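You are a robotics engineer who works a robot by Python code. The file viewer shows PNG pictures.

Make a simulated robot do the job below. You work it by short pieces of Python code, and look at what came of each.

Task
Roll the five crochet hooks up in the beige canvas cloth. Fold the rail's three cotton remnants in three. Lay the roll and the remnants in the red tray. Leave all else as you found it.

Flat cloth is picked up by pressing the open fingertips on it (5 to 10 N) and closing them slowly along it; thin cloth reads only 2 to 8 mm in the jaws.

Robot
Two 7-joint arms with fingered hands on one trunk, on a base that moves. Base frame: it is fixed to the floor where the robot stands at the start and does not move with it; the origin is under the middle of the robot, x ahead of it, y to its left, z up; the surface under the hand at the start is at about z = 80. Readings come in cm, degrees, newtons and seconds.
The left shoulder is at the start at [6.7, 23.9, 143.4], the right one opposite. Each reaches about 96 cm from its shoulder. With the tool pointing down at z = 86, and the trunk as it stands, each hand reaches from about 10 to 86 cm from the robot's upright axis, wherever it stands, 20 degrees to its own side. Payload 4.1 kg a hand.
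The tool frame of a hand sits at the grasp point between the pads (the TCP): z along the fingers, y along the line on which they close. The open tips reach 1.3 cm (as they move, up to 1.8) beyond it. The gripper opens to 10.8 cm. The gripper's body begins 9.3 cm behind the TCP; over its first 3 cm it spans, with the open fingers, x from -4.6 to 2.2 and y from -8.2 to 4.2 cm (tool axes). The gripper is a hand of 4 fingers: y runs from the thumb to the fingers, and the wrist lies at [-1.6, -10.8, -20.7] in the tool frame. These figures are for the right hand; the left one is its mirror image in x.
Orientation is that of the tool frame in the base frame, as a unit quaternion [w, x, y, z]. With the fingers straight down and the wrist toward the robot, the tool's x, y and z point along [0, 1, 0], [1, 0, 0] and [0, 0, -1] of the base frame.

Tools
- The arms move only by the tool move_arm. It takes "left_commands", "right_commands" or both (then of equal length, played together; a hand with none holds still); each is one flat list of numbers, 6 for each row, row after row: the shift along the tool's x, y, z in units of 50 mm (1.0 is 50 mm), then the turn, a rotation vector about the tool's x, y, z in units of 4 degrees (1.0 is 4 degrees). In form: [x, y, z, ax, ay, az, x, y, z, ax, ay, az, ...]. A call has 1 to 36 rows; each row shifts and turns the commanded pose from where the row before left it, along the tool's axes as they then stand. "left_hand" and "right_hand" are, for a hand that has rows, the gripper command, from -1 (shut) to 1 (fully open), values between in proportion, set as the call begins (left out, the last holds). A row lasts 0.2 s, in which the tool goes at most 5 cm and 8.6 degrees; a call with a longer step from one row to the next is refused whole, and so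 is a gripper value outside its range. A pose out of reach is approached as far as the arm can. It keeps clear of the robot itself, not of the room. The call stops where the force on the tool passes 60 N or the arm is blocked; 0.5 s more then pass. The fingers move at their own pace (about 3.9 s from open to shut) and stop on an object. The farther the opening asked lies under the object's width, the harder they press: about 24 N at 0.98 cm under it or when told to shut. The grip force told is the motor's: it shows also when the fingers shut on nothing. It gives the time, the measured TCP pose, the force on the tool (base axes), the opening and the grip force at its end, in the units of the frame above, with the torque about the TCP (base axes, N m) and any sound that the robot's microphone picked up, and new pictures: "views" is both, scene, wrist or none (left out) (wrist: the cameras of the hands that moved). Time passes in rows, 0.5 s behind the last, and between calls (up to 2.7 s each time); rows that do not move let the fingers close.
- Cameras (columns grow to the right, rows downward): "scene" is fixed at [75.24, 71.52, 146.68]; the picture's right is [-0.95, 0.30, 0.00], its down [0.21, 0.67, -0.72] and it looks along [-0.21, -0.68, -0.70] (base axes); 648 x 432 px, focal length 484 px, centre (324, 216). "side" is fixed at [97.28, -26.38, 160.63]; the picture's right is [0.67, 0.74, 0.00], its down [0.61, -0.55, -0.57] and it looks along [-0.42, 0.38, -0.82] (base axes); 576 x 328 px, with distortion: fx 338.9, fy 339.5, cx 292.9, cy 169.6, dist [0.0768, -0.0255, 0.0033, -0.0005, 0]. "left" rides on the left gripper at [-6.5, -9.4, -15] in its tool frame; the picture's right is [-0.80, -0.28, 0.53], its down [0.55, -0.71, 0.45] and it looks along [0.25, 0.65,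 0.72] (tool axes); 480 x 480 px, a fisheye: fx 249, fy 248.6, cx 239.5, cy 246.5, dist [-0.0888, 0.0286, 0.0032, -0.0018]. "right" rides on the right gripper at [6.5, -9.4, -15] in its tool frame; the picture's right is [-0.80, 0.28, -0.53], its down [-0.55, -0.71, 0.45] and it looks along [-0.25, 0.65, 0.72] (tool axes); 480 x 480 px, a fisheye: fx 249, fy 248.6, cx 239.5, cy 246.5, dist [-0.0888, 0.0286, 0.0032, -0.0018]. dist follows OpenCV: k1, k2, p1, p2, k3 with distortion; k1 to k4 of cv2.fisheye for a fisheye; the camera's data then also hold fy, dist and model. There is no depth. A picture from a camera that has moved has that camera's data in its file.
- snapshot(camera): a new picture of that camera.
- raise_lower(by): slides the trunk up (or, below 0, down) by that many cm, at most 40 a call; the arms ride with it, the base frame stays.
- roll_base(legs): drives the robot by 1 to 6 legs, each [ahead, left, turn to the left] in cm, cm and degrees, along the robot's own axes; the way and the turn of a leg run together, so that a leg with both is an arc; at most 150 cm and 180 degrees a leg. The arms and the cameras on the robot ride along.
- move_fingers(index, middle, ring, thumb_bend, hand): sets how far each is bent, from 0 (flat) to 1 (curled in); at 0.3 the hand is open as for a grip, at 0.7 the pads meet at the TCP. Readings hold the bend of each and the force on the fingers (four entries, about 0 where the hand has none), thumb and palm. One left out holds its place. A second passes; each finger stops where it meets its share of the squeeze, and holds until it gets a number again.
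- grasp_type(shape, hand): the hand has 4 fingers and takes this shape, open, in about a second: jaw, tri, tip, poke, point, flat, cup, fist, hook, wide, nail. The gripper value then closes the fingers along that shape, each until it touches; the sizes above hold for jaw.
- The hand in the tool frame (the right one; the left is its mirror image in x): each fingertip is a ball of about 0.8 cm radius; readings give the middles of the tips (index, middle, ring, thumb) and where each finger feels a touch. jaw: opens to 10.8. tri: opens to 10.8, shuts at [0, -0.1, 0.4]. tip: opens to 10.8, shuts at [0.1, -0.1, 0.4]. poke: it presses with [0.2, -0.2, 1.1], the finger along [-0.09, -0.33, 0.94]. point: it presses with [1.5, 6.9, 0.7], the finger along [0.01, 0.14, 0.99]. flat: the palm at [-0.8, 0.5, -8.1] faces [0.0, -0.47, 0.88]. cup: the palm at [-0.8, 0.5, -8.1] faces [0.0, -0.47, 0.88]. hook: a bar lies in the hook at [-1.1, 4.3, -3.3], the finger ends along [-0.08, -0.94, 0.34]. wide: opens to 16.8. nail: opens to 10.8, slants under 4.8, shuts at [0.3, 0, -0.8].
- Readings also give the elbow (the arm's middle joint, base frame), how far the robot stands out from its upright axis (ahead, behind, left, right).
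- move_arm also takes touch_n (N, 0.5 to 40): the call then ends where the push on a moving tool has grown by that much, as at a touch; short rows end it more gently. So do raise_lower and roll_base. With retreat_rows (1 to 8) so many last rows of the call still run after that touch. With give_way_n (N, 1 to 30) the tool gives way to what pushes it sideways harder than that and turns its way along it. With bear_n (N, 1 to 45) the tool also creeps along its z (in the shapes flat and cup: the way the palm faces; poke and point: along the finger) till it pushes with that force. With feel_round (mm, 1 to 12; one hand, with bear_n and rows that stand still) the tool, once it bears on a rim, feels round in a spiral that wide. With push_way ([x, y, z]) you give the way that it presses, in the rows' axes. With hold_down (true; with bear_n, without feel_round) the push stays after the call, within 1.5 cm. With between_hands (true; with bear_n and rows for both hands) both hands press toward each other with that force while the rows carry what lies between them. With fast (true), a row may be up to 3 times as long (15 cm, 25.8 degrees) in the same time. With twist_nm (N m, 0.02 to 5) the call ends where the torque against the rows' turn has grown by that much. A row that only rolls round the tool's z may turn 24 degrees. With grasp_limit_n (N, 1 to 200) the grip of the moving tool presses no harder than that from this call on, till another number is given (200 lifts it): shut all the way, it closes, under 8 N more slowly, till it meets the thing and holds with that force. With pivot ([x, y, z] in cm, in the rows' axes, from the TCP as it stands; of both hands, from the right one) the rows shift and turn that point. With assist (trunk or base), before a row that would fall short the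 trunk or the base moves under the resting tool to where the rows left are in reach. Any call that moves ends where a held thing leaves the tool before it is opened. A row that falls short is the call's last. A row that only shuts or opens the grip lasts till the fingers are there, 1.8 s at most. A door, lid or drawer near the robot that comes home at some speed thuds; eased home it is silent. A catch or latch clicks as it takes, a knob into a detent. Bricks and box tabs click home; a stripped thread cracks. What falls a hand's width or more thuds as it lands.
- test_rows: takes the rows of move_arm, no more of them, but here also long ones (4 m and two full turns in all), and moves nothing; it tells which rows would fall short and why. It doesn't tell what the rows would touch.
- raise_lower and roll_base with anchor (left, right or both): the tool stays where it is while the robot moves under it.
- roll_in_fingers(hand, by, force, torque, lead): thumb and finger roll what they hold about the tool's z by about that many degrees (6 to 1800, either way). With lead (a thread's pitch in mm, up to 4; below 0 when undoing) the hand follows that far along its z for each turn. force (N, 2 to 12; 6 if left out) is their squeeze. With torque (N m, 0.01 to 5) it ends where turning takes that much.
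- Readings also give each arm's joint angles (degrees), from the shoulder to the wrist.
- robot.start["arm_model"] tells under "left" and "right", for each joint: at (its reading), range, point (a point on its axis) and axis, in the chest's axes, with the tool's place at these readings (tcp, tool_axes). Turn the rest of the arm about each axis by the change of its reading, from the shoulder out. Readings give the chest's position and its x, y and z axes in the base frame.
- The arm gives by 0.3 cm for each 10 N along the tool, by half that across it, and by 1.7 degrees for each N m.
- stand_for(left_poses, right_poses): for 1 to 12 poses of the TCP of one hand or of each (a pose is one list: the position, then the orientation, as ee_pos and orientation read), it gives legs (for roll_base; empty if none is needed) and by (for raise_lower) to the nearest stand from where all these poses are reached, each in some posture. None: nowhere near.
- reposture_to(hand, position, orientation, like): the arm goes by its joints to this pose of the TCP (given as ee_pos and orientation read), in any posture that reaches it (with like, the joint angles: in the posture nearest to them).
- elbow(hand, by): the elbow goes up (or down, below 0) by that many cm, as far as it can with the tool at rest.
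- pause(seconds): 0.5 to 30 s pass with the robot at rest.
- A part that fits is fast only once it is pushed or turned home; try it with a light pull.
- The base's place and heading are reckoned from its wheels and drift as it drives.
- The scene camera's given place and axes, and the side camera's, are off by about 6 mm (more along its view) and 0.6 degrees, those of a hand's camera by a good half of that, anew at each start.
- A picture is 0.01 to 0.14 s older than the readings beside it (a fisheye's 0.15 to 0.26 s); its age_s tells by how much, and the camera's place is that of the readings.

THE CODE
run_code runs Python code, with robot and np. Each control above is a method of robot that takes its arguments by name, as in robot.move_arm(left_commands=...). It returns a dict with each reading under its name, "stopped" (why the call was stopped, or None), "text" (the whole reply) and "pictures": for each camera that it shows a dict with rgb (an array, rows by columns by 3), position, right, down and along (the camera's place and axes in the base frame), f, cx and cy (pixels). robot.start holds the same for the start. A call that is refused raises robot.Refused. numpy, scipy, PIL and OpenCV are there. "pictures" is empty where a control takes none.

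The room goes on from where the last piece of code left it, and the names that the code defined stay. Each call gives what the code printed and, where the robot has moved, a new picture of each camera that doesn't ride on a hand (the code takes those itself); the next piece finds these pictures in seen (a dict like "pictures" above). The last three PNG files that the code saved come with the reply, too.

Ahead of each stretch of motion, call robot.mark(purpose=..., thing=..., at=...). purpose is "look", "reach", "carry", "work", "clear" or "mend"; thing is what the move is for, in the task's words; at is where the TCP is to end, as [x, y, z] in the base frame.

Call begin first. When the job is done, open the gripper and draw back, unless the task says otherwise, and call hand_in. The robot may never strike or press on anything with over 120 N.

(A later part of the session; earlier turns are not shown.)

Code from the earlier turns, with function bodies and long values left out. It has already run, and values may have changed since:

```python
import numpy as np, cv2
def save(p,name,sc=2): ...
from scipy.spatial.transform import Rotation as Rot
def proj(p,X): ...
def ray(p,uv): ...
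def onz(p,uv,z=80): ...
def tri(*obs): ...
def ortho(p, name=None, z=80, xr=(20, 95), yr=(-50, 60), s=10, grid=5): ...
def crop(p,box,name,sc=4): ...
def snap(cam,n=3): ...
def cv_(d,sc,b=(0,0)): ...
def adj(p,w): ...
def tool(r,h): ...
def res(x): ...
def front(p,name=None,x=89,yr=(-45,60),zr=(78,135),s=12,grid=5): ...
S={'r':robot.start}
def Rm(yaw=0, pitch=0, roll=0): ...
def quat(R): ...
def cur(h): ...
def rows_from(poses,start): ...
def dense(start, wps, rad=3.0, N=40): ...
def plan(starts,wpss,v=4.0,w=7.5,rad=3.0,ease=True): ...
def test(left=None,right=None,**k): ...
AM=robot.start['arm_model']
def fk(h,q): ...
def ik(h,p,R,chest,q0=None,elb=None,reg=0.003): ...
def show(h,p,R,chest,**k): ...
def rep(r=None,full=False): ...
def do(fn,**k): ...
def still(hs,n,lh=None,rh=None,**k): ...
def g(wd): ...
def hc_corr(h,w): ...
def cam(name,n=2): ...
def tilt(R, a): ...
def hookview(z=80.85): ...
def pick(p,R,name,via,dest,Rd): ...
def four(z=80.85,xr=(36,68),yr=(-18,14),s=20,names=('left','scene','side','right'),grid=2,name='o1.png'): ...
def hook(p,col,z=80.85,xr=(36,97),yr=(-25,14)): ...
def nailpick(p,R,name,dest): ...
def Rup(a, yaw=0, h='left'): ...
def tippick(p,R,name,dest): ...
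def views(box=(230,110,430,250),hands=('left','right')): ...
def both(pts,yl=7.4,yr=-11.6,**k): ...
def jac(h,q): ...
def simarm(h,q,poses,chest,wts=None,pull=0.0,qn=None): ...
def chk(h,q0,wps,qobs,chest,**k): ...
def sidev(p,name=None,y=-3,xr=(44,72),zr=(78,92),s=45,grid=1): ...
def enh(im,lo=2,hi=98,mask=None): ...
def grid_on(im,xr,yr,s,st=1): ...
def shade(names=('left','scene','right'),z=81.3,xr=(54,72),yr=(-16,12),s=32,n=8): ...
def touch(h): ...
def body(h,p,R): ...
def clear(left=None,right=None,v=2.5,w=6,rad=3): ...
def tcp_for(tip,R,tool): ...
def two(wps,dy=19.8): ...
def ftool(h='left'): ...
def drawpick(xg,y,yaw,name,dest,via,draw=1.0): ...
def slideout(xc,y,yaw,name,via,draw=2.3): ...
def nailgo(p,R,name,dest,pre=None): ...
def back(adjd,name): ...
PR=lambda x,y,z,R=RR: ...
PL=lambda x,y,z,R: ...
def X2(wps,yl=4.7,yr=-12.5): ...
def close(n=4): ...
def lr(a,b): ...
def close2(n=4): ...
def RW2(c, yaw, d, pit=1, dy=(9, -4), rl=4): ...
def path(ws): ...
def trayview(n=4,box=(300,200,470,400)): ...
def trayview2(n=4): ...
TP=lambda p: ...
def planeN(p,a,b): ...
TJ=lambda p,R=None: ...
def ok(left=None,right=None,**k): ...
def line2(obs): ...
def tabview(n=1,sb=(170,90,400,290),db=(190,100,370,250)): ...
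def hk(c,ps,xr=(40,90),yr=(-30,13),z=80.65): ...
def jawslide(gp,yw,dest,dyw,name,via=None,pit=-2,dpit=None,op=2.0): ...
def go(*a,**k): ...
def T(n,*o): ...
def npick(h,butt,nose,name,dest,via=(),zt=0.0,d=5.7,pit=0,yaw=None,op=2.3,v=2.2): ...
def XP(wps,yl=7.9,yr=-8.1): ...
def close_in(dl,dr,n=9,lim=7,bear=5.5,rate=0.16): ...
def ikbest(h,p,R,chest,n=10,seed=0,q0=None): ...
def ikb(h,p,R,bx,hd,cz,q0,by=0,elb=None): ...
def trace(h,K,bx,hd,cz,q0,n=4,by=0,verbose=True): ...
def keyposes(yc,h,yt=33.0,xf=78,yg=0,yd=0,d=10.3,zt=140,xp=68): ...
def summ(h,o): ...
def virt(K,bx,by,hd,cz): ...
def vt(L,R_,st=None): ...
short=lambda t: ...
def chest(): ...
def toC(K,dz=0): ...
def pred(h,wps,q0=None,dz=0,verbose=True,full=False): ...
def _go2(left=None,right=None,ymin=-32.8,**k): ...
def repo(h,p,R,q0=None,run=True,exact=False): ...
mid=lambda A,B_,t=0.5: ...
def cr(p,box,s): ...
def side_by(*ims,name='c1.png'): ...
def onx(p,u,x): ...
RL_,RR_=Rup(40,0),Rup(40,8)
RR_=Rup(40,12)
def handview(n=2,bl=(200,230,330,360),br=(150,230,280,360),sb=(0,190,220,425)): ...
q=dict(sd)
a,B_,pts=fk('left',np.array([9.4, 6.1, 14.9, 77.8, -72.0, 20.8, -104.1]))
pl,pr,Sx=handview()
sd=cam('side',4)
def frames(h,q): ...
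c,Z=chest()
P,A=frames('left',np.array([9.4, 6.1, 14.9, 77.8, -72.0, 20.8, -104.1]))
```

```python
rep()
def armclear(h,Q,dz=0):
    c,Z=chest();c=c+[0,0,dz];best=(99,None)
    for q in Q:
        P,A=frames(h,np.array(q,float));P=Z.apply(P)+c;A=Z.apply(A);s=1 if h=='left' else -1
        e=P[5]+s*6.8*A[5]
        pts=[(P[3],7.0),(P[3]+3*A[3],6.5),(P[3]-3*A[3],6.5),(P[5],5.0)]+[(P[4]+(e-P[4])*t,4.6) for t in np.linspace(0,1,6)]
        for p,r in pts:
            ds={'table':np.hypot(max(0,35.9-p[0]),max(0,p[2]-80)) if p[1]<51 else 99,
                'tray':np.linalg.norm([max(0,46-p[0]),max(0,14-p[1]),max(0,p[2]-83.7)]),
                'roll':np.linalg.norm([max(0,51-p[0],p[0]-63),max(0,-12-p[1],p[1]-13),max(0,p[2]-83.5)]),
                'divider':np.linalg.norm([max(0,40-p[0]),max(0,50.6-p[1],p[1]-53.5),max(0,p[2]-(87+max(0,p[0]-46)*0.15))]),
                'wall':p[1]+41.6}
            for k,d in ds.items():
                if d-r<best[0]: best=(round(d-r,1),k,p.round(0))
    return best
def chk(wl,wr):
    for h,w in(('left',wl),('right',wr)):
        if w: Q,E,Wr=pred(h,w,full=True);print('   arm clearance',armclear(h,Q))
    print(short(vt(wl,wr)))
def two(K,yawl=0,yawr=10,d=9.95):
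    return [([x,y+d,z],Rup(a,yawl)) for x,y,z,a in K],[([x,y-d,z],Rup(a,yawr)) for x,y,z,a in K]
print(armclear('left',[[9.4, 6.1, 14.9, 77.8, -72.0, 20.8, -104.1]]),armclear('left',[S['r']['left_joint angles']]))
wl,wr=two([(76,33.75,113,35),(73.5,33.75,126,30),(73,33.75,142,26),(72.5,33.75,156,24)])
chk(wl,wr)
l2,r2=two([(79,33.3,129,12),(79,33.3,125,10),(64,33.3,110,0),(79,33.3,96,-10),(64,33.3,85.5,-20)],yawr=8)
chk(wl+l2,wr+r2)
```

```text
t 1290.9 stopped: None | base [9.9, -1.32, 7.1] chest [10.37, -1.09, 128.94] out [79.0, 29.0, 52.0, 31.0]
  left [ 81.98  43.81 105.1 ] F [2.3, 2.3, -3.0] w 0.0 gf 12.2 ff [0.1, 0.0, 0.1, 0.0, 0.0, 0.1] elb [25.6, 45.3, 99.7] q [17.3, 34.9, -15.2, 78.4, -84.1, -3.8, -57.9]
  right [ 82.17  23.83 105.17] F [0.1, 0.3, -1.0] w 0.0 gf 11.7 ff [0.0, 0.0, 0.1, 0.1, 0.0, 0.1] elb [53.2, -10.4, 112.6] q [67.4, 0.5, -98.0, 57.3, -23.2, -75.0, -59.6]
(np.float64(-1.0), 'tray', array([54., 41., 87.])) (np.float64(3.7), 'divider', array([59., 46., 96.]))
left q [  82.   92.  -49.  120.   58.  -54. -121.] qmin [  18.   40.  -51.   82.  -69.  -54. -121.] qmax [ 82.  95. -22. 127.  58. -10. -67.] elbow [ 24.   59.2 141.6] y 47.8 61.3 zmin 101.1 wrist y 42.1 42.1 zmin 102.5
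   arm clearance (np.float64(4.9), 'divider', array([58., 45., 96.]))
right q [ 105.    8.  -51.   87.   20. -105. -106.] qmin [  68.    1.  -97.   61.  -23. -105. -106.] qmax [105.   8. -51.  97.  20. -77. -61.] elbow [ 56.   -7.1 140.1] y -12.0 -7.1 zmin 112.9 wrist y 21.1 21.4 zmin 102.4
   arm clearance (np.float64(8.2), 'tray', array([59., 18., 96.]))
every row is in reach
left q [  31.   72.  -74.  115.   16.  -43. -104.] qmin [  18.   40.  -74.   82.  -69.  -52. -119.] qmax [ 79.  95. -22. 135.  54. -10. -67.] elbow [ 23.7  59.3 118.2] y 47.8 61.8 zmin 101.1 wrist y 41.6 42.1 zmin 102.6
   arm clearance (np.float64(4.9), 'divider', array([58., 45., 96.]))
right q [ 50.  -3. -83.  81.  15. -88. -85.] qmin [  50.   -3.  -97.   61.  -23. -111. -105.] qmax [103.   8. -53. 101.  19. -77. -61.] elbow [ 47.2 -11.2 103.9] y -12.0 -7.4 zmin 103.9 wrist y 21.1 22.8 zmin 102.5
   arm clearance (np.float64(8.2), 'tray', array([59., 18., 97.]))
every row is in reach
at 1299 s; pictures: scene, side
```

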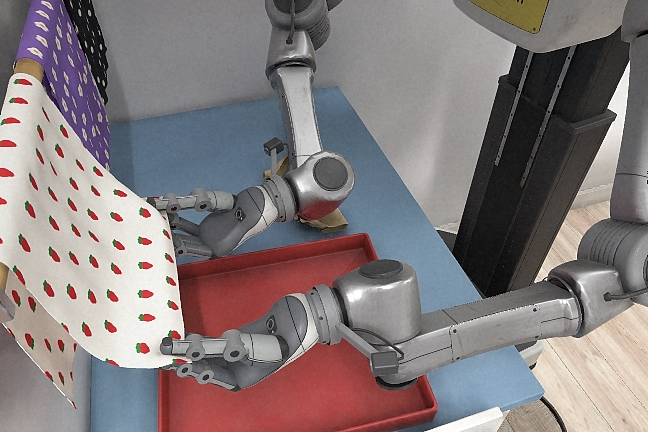

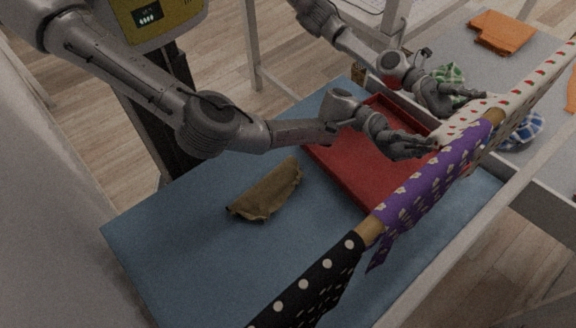

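```python
go(left=wl,right=wr,v=2.8,w=4,rad=6);rep(full=True)
pl=cam('left',1);pr=cam('right',1);save(np.hstack([pl['rgb'],pr['rgb']]),'l.png',2)
```

```text
t 1306.9 stopped: None | base [9.9, -1.32, 7.1] chest [10.32, -1.04, 128.87] out [70.0, 29.0, 66.0, 31.0]
  left [ 72.58  43.44 156.11] F [1.0, 1.3, -2.0] w 0.0 gf 11.9 ff [0.1, 0.0, 0.1, 0.0, 0.0, 0.1] elb [24.0, 58.8, 141.8] q [82.3, 92.1, -49.0, 120.6, 57.3, -54.6, -120.9]
     tips [[72.98, 44.48, 156.07], [73.27, 42.42, 155.8], [72.6, 40.65, 156.06], [72.83, 43.51, 156.9]] tool [[-1.04, 0.21, 0.35], [1.03, 0.56, 0.5], [2.79, 0.03, -0.01], [-0.07, -0.62, 0.55]] [0.7, 0.7, 0.72, 0.7]
  right [ 72.72  23.75 156.03] F [0.2, -0.6, -1.8] w 0.0 gf 12.3 ff [0.0, 0.0, 0.1, 0.1, 0.1, 0.0] elb [55.6, -9.4, 143.6] q [109.4, 13.0, -58.0, 89.1, 28.1, -102.5, -99.8]
     tips [[73.56, 22.87, 155.78], [73.14, 24.79, 156.05], [72.25, 26.44, 156.01], [72.79, 23.66, 156.86]] tool [[1.01, 0.5, 0.52], [-0.95, 0.22, 0.55], [-2.73, 0.02, -0.01], [0.1, -0.74, 0.38]] [0.68, 0.71, 0.72, 0.7]
at 1307 s; pictures: scene, side, l.png
```

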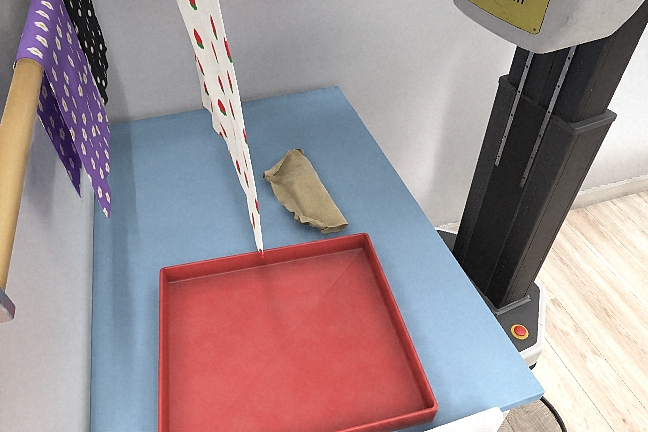

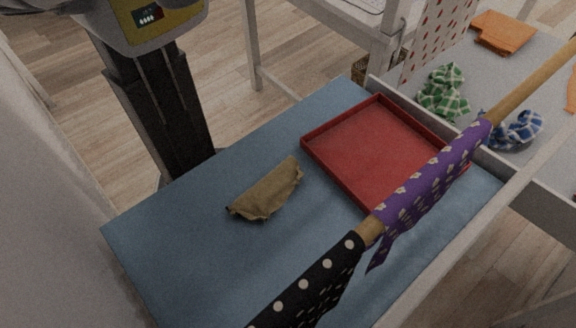

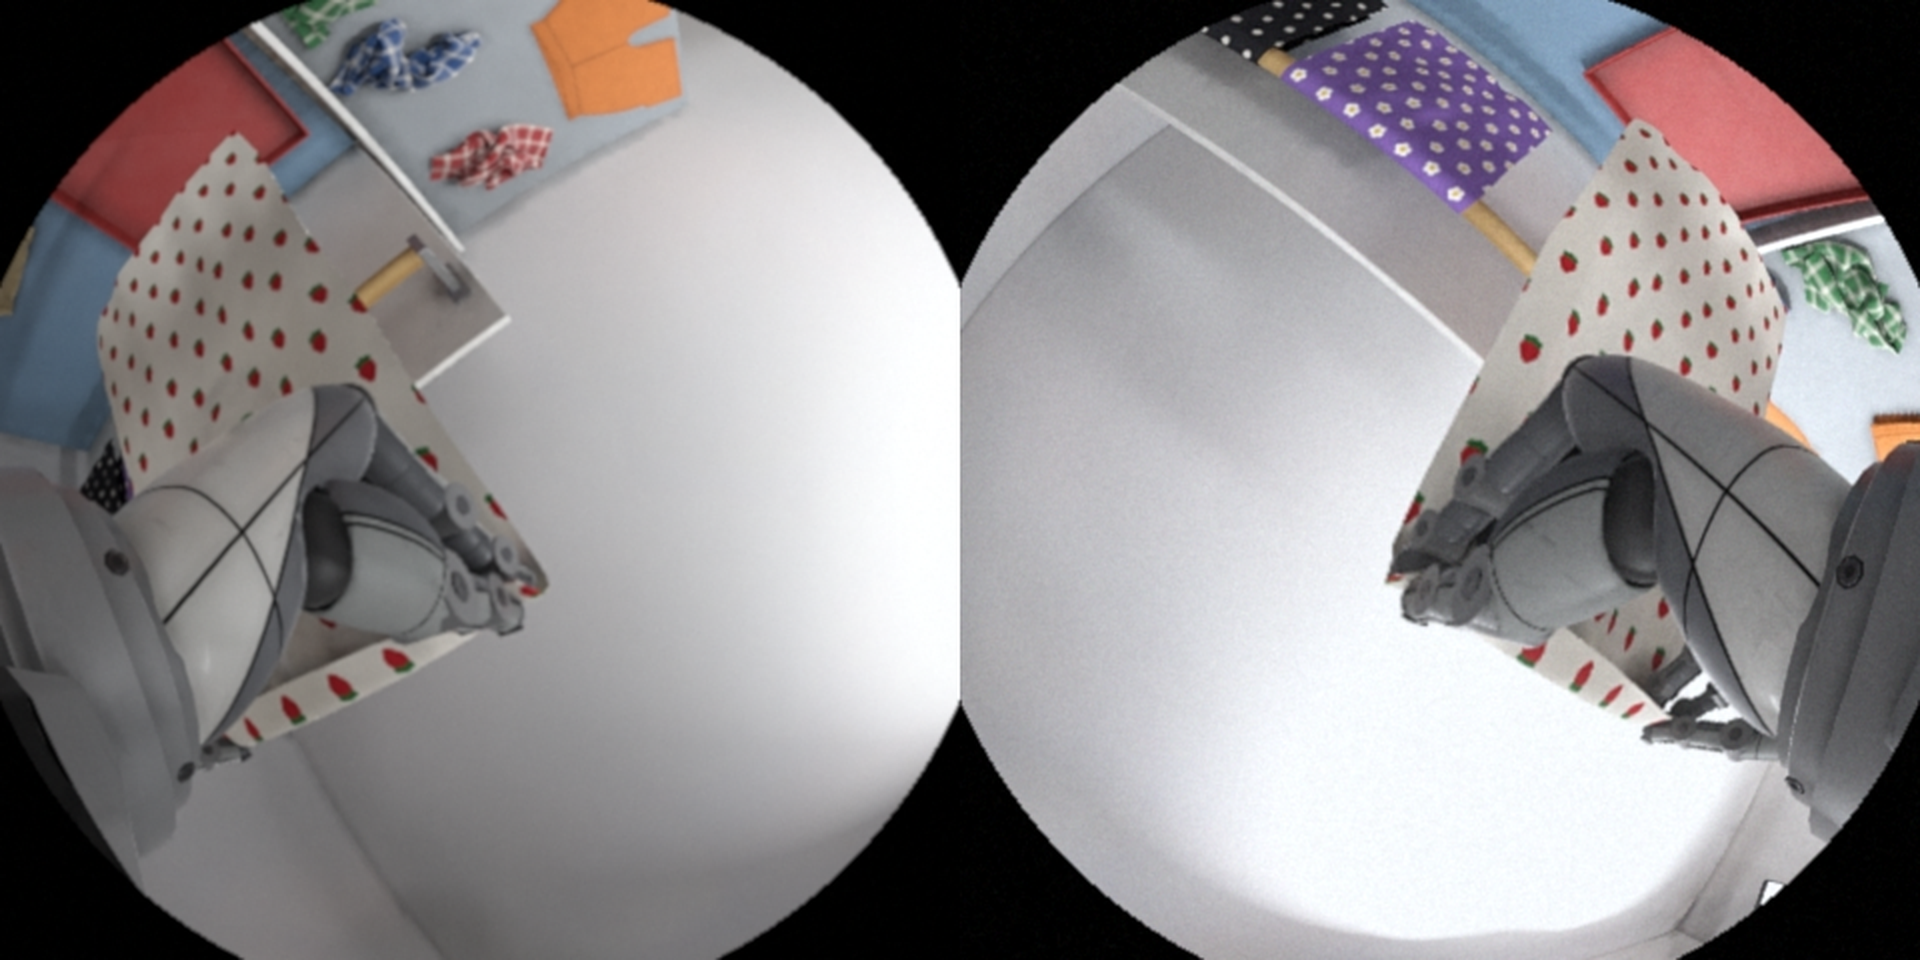

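```python
Sx=cam('scene',2);sd=cam('side',6);pl=cam('left',2);pr=cam('right',2)
side_by(cr(Sx,(190,90,290,270),5),cr(pl,(30,40,150,200),5),cr(pr,(310,40,430,200),5),name='c1.png')
q=dict(sd);q['rgb']=np.clip((sd['rgb']/255.)**0.7*300,0,255).astype(np.uint8);crop(q,(285,0,500,225),'c2.png',5)
im=ortho(Sx,None,z=83.6,xr=(44,92),yr=(10,54),s=16,grid=2);im2=ortho(q,None,z=83.6,xr=(44,92),yr=(10,54),s=16,grid=2);side_by(im,im2,name='o1.png')
```

```text
at 1311 s; pictures: c1.png, c2.png, o1.png
```

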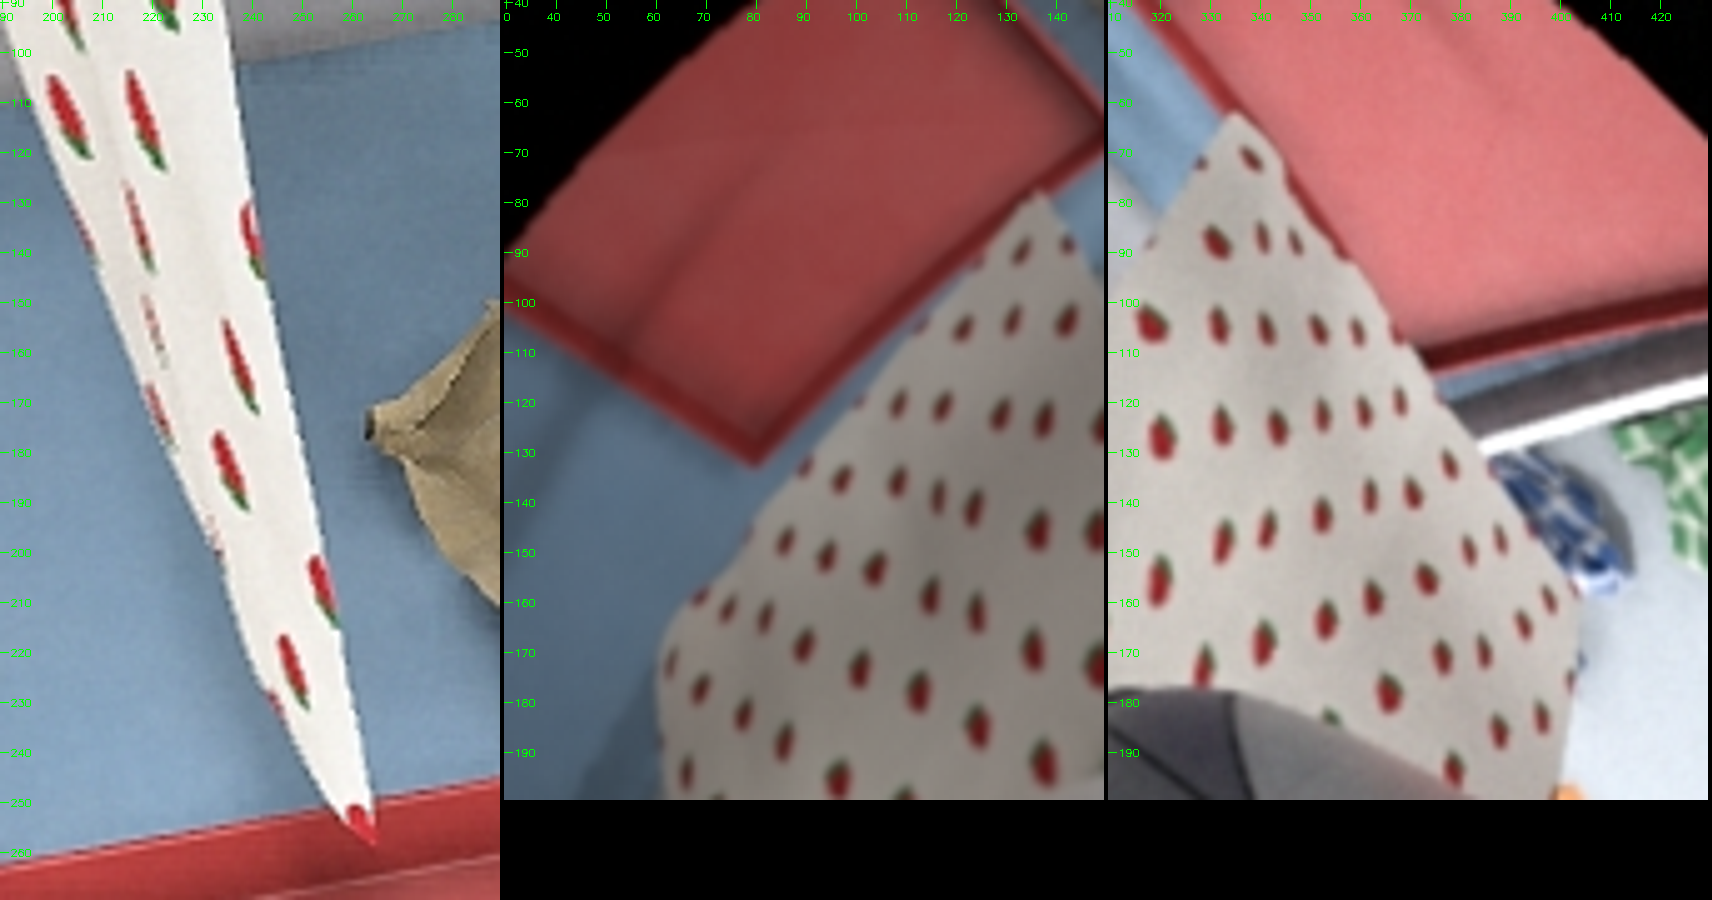

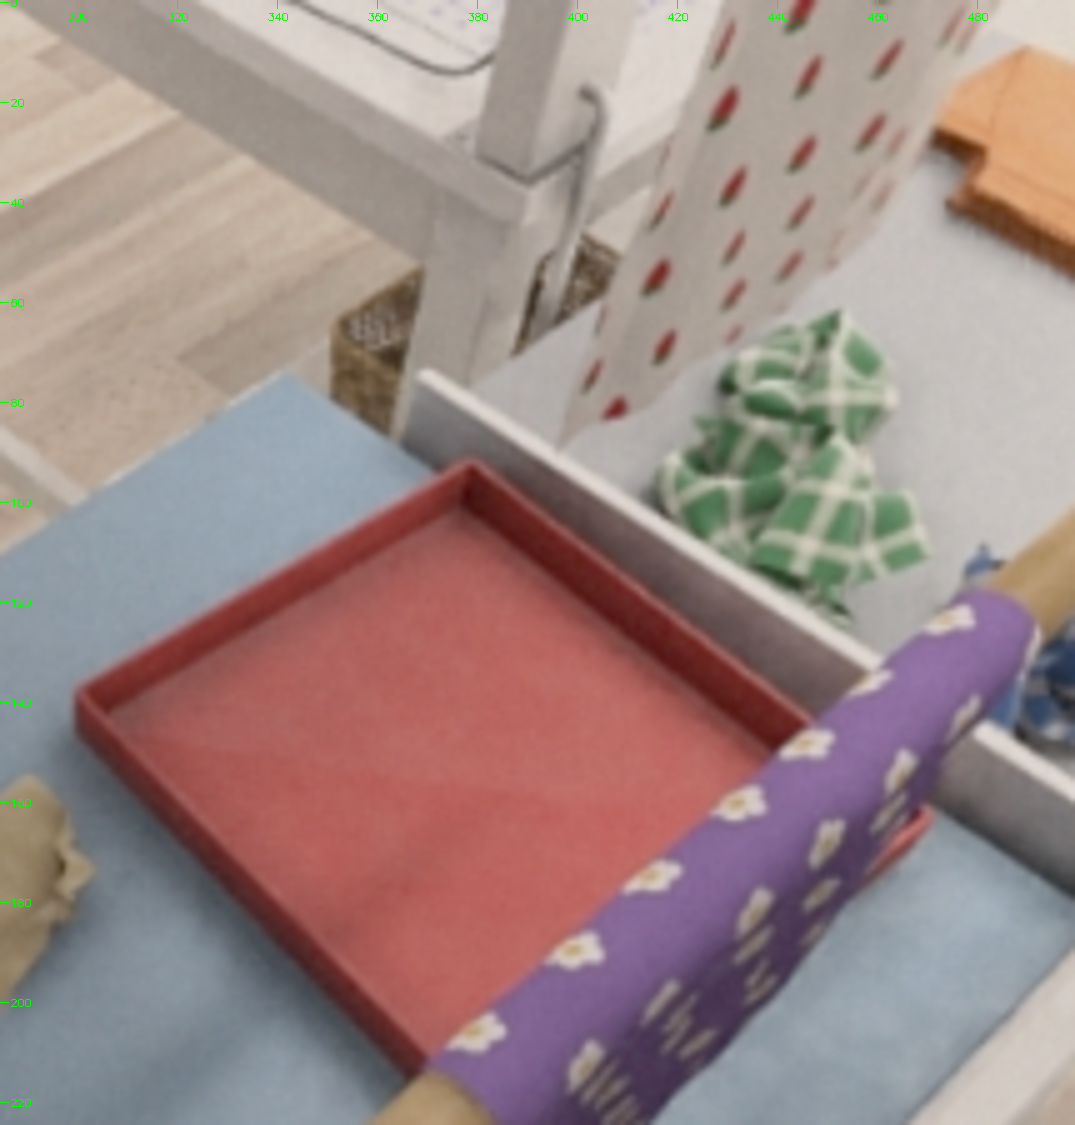

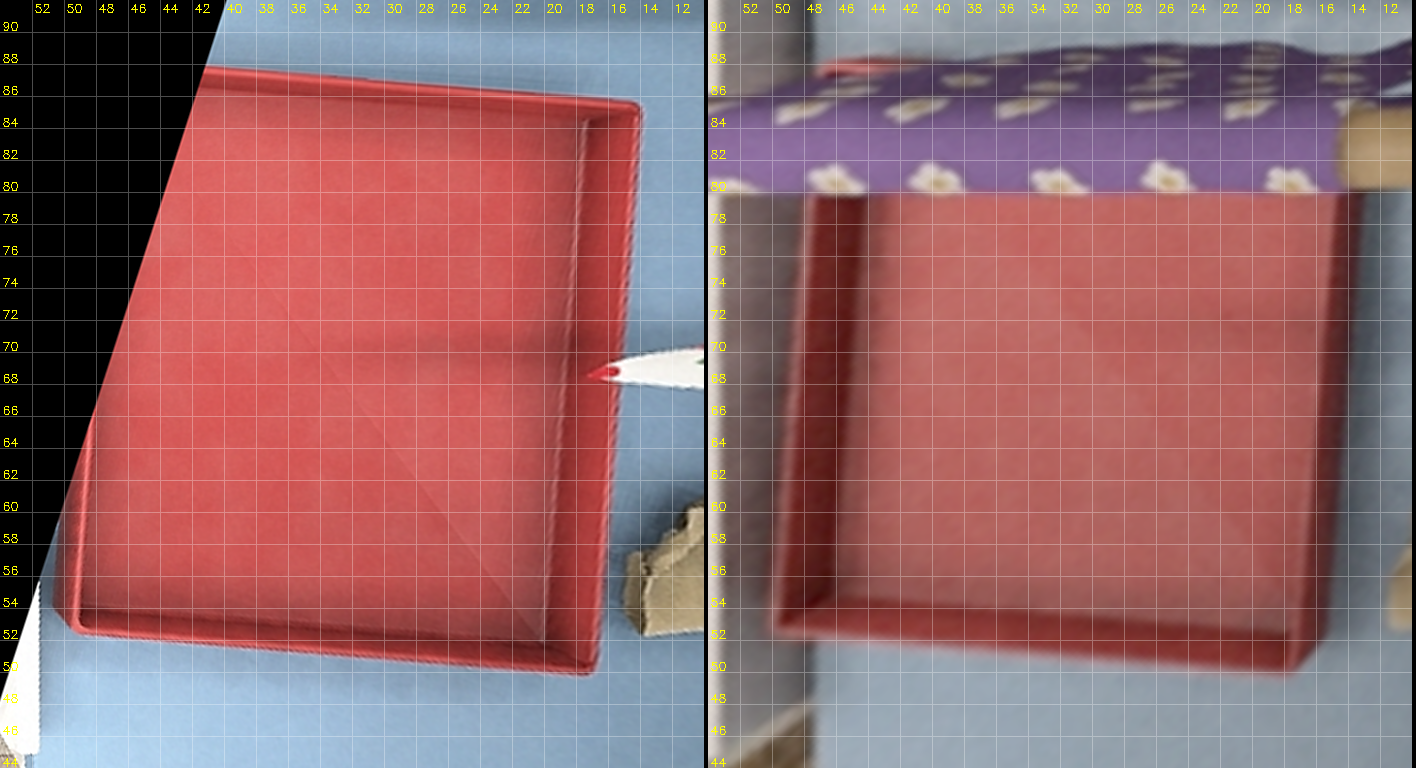

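```python
print('left',tri((Sx,(264.5,258.5)),(pl,(136,77.5))),tri((pr,(404,160)),(pl,(136,77.5))))
print('right',tri((sd,(396.5,88)),(pr,(335,61.5))),tri((pl,(62,166)),(pr,(335,61.5))))
for i in range(2):
    p=cam('scene',1);print(p['rgb'][255,258:270,1])
```

```text
left (array([ 72.31,  44.7 , 116.17]), [0.5, 0.5]) (array([ 72.96,  44.33, 115.67]), [0.02, 0.02])
right (array([ 73.21,  19.97, 116.66]), [0.34, 0.34]) (array([ 73.89,  20.05, 114.4 ]), [0.08, 0.08])
[ 48 222  37  60  60  65  61  59  59  61  59  60]
[ 43 200  40  61  64  60  62  60  64  63  59  60]
at 1314 s; pictures: none, as the robot has not moved
```

```python
robot.mark(purpose='work',thing='strawberry cotton remnant, folded in three in the red tray',at=[69,41.5,85.8])
wl,wr=two([(77,33.3,142,18),(81.4,32.9,127,11),(81.5,32.9,122.6,10)],yawr=9,d=9.9)
l2,r2=two([(79.5,32.9,120.3,9),(64.6,32.5,105.4,0),(81.5,32.0,91,-12),(69,31.6,85.8,-22)],yawr=8,d=9.9)
chk(wl+l2,wr+r2)
go(left=wl,right=wr,v=2.6,w=4,rad=5);rep(full=True)
def drapeview(n=2,sb=(130,200,400,432),db=(300,60,480,225)):
    Sx=cam('scene',n);sd=cam('side',n+3);pl=cam('left',n);pr=cam('right',n)
    q=dict(sd);q['rgb']=np.clip((sd['rgb']/255.)**0.7*300,0,255).astype(np.uint8)
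    side_by(cr(Sx,sb,4),cr(q,db,5),name='c1.png');save(np.hstack([pl['rgb'],pr['rgb']]),'l.png',2);return pl,pr,sd,Sx
pl,pr,sd,Sx=drapeview()
```

```text
left q [  39.   67.  -77.  110.   26.  -46. -109.] qmin [  29.   61.  -77.   97.    4.  -54. -120.] qmax [ 81.  92. -49. 131.  56. -40. -93.] elbow [ 28.5  57.7 117.7] y 55.2 61.5 zmin 117.0 wrist y 39.9 41.7 zmin 103.6
   arm clearance (np.float64(12.0), 'tray', array([ 48.,  38., 100.]))
right q [ 59.   2. -86.  80.  26. -82. -82.] qmin [  59.    2.  -86.   68.   13. -105.  -99.] qmax [108.  13. -58. 101.  28. -72. -76.] elbow [ 51.5 -12.5 108.2] y -12.7 -9.1 zmin 108.2 wrist y 21.1 21.5 zmin 103.6
   arm clearance (np.float64(11.8), 'tray', array([ 48.,  20., 100.]))
every row is in reach
t 1319.2 stopped: None | base [9.9, -1.32, 7.1] chest [10.41, -1.06, 128.71] out [78.0, 29.0, 65.0, 31.0]
  left [ 81.44  42.74 122.65] F [4.2, 0.1, -3.2] w 0.0 gf 12.0 ff [0.1, 0.0, 0.0, 0.1, 0.0, 0.1] elb [29.8, 58.9, 128.7] q [55.4, 77.3, -59.5, 115.8, 27.9, -45.5, -108.5]
     tips [[81.82, 43.78, 122.49], [82.02, 41.8, 122.34], [81.43, 39.95, 122.64], [81.88, 42.81, 123.35]] tool [[-1.04, 0.21, 0.35], [0.94, 0.41, 0.52], [2.79, 0.03, -0.01], [-0.07, -0.62, 0.55]] [0.7, 0.71, 0.72, 0.7]
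  right [ 81.48  23.11 122.64] F [-0.8, -2.3, -0.4] w 0.0 gf 11.7 ff [0.0, 0.0, 0.1, 0.1, 0.0, 0.1] elb [58.7, -13.0, 126.5] q [85.4, 11.9, -76.7, 88.9, 20.8, -89.3, -86.1]
     tips [[82.23, 22.21, 122.24], [81.9, 24.14, 122.52], [81.04, 25.8, 122.63], [81.74, 23.05, 123.43]] tool [[1.01, 0.5, 0.52], [-0.95, 0.22, 0.55], [-2.73, 0.02, -0.01], [0.1, -0.74, 0.38]] [0.68, 0.71, 0.72, 0.7]
at 1320 s; pictures: scene, side, t.png, c1.png, l.png
```

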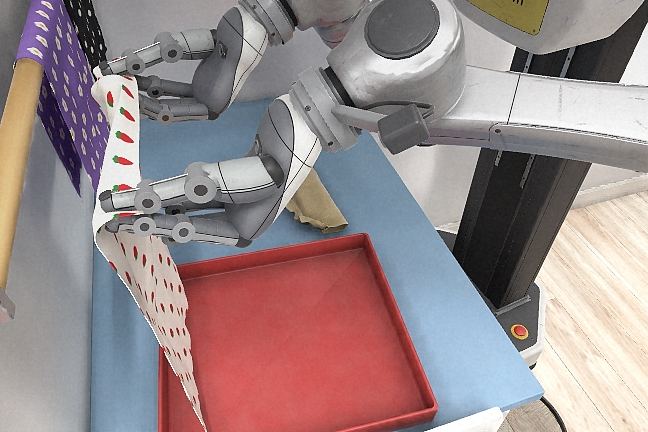

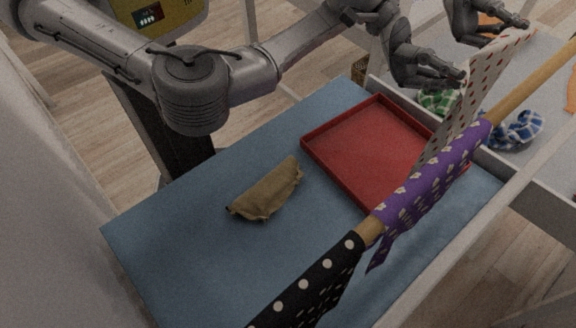

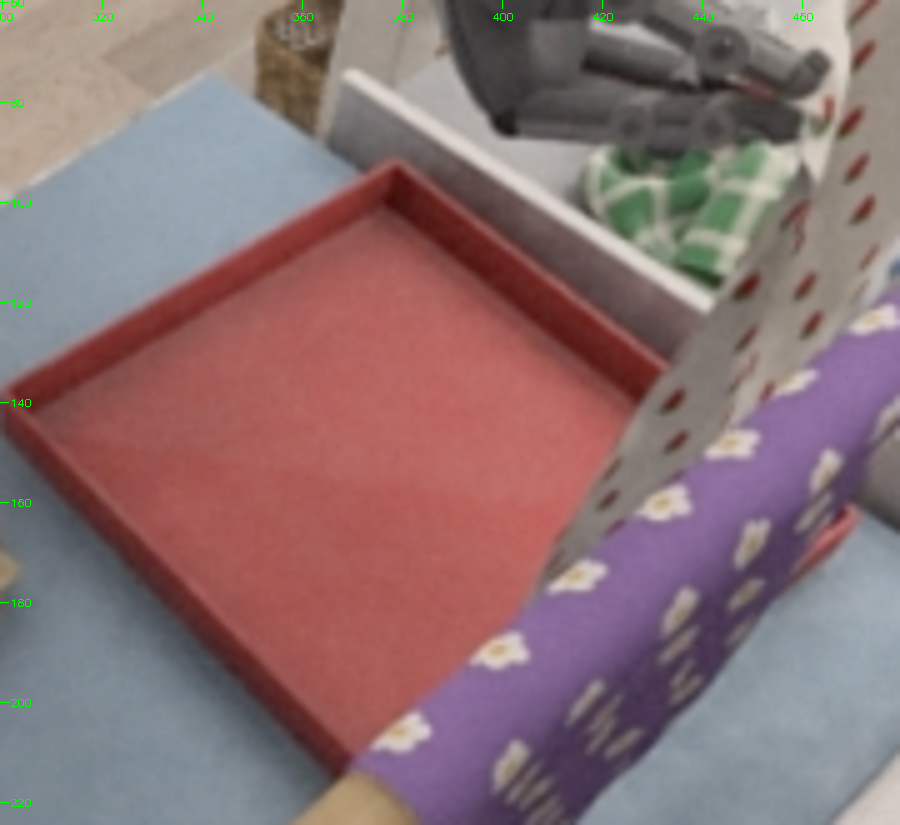

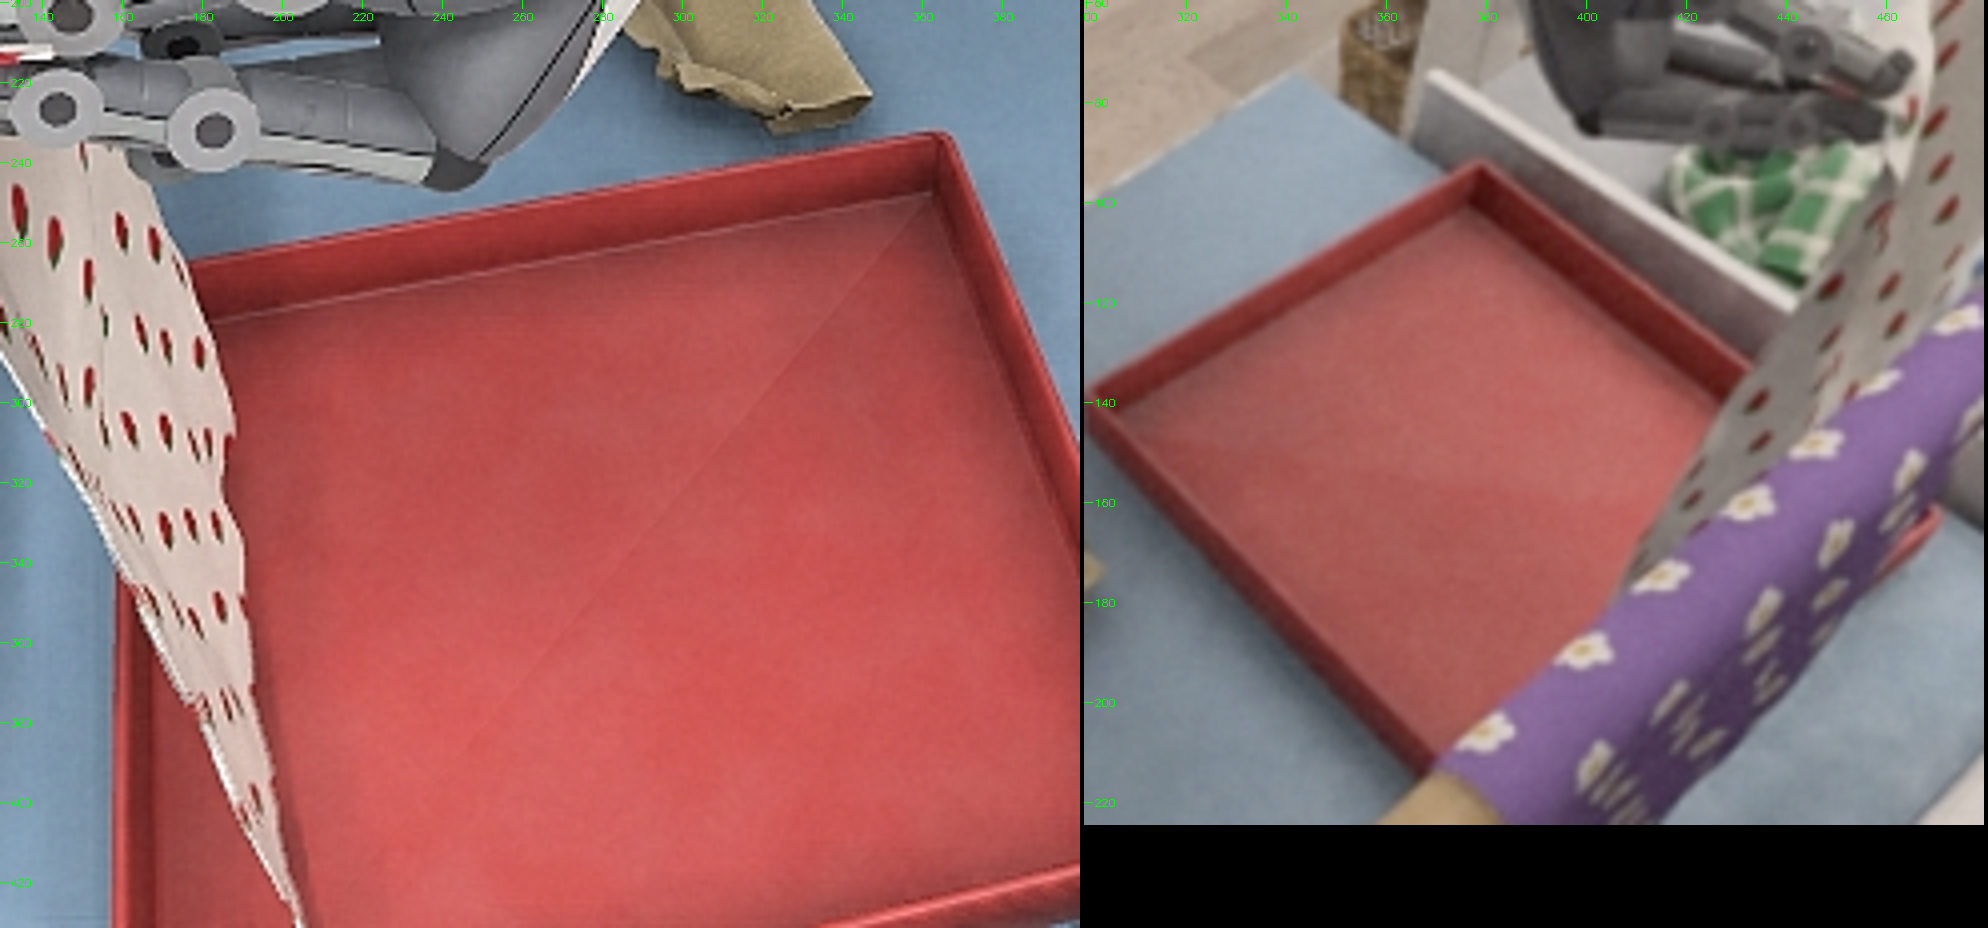

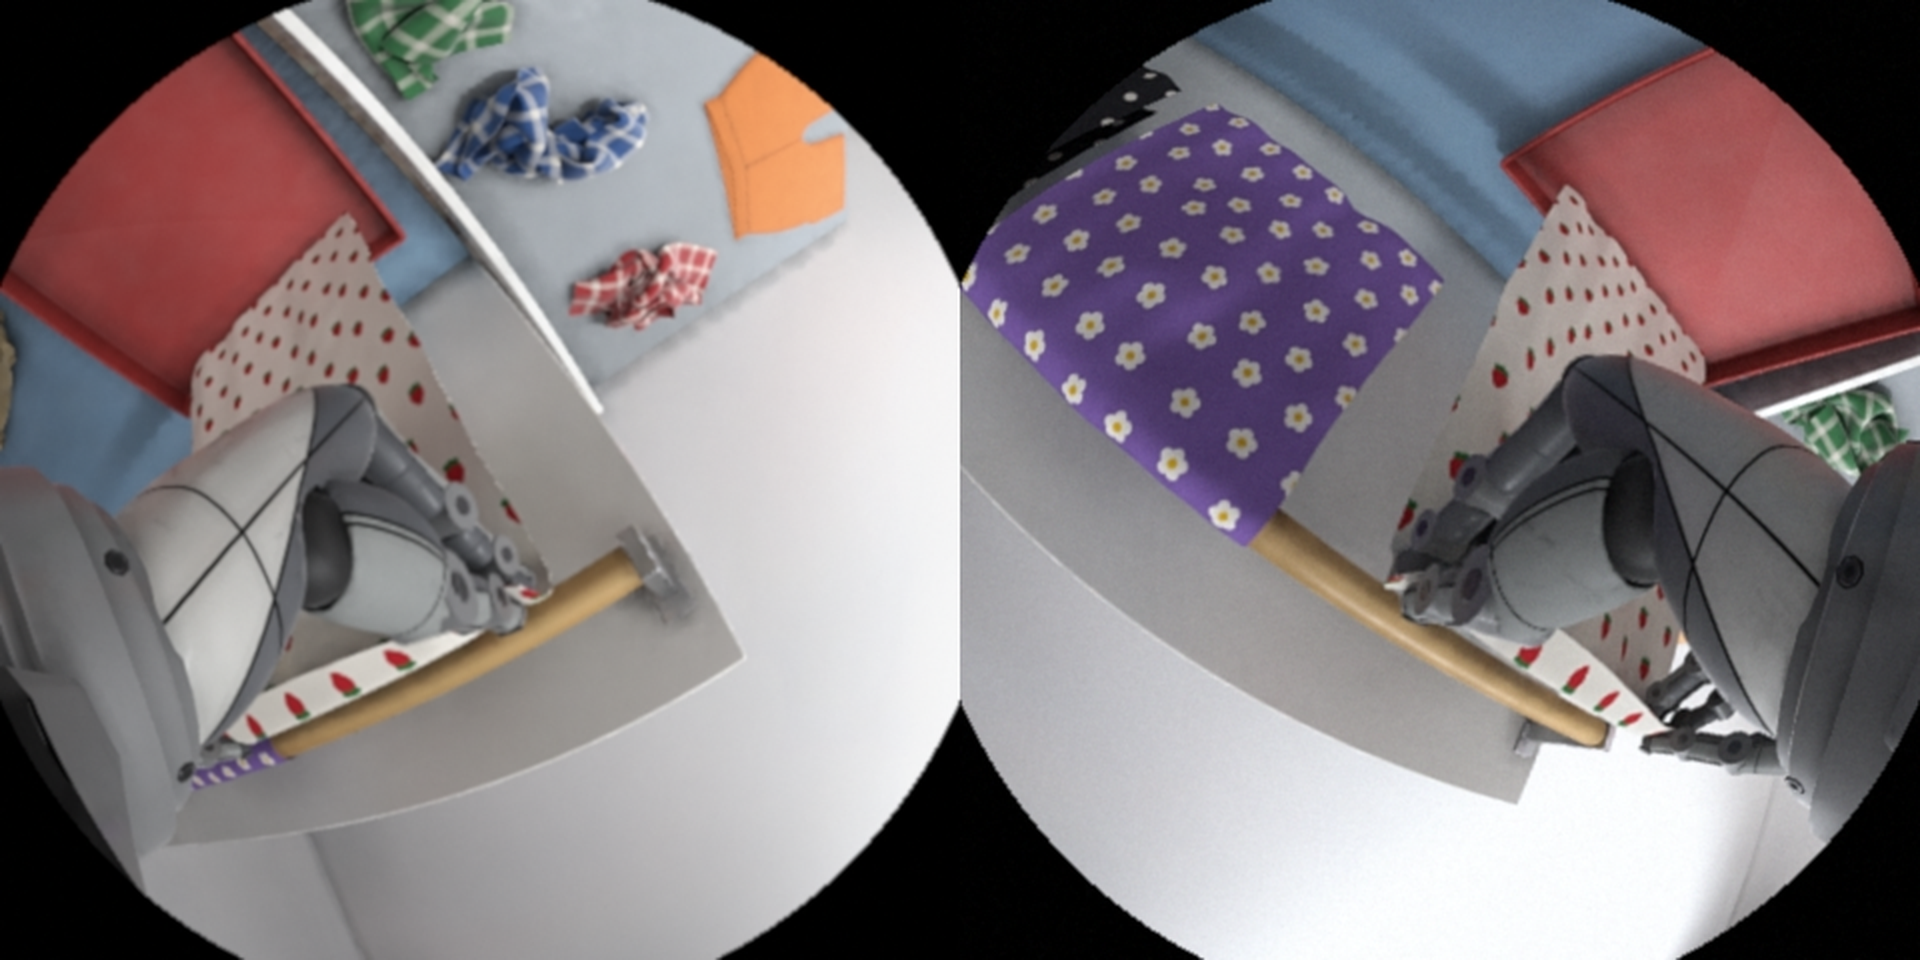

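```python
side_by(cr(pl,(85,90,200,205),7),cr(pr,(280,80,395,200),7),name='c1.png')
print('left',tri((pl,(174.5,106.5)),(pr,(372,182))),tri((pl,(174.5,106.5)),(Sx,(205.5,433))))
print('right',tri((pl,(97,180)),(pr,(303.5,92.5))),tri((Sx,(188,303)),(pr,(303.5,92.5))))
```

```text
left (array([82.31, 44.04, 82.94]), [0.05, 0.05]) (array([81.76, 44.13, 85.07]), [0.26, 0.26])
right (array([82.63, 19.59, 80.92]), [0.24, 0.24]) (array([82.66, 19.77, 80.34]), [0.41, 0.41])
at 1320 s; pictures: t.png, c1.png
```

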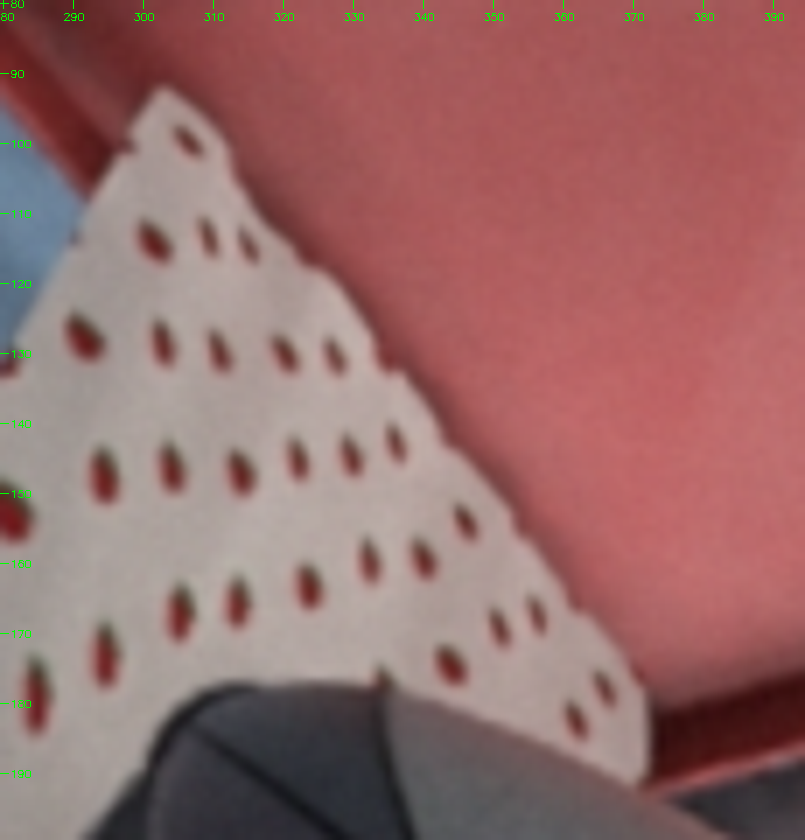

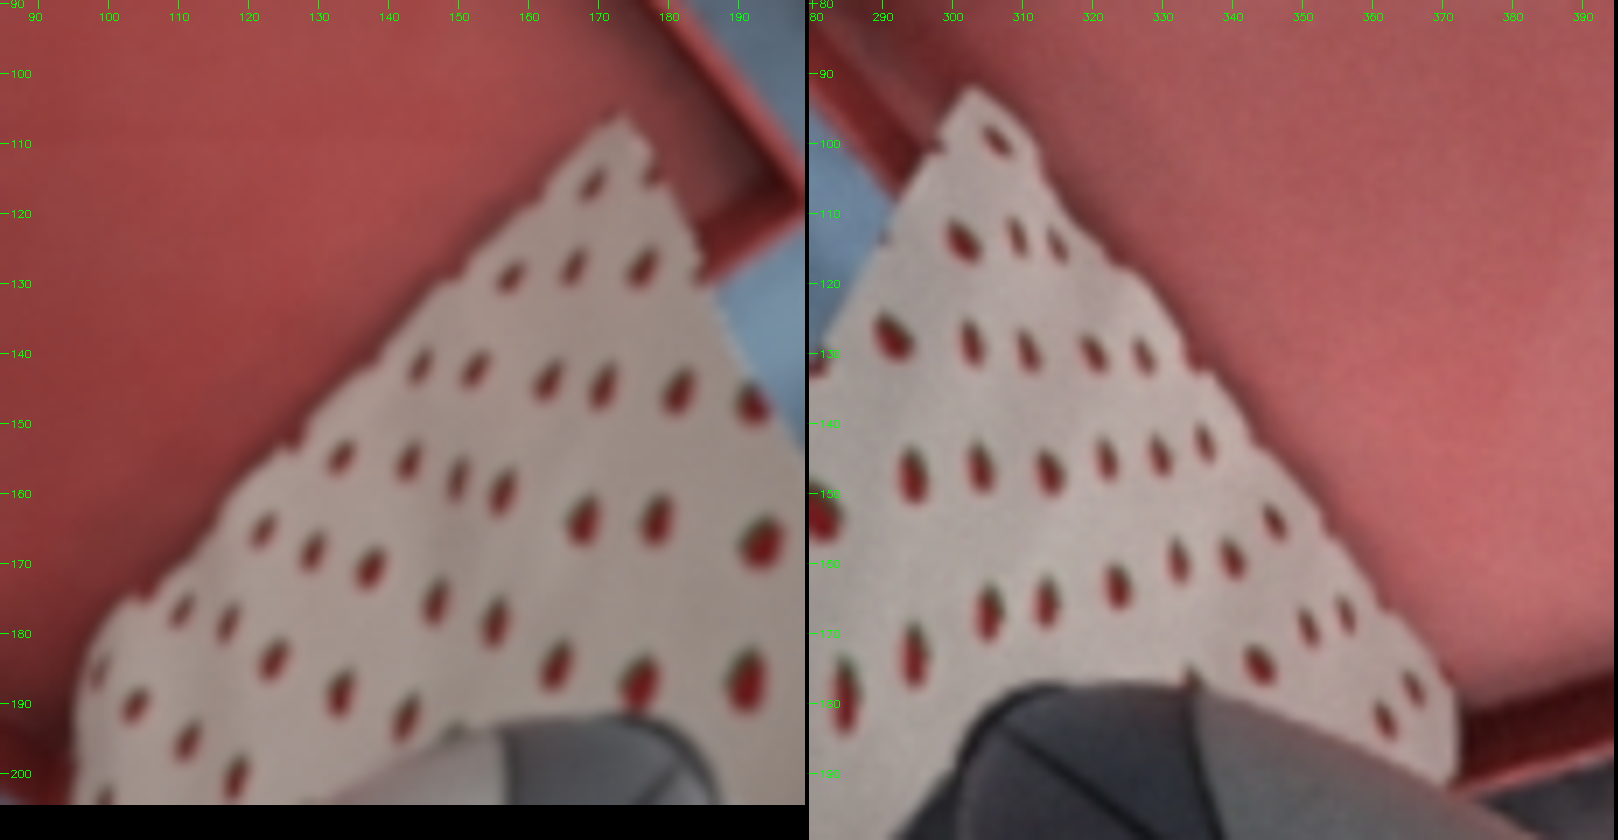

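```python
print(tri((pl,(169.3,115.5)),(pr,(365.8,178))),tri((pl,(98.5,185)),(pr,(306.3,99.5))),tri((pl,(144.5,142)),(pr,(346,154))))
wl,wr=two([(79.3,32.9,121.1,9),(64.3,32.5,106.2,2)],yawr=8,d=9.85)
go(left=wl,right=wr,v=1.8,w=4,rad=2);rep()
pl,pr,sd,Sx=drapeview()
```

```text
(array([82.94, 42.12, 83.48]), [0.05, 0.05]) (array([82.39, 20.65, 84.05]), [0.04, 0.04]) (array([83.57, 34.76, 83.67]), [0.07, 0.07])
t 1326.4 stopped: None | base [9.9, -1.32, 7.1] chest [10.24, -1.05, 128.72] out [61.0, 29.0, 69.0, 31.0]
  left [ 64.26  42.36 106.2 ] F [2.6, -0.1, -3.4] w 0.0 gf 12.3 ff [0.0, 0.0, 0.0, 0.0, 0.1, 0.0] elb [18.2, 61.4, 125.7] q [24.6, 86.2, -59.0, 132.7, -1.3, -45.4, -90.3]
  right [ 64.24  22.63 106.24] F [0.4, 0.1, 1.4] w 0.0 gf 11.8 ff [0.0, 0.1, 0.0, 0.0, 0.1, 0.1] elb [54.8, -10.6, 115.4] q [71.2, 2.5, -87.6, 103.0, 15.0, -107.5, -71.3]
at 1327 s; pictures: scene, side, t.png, c1.png, l.png
```

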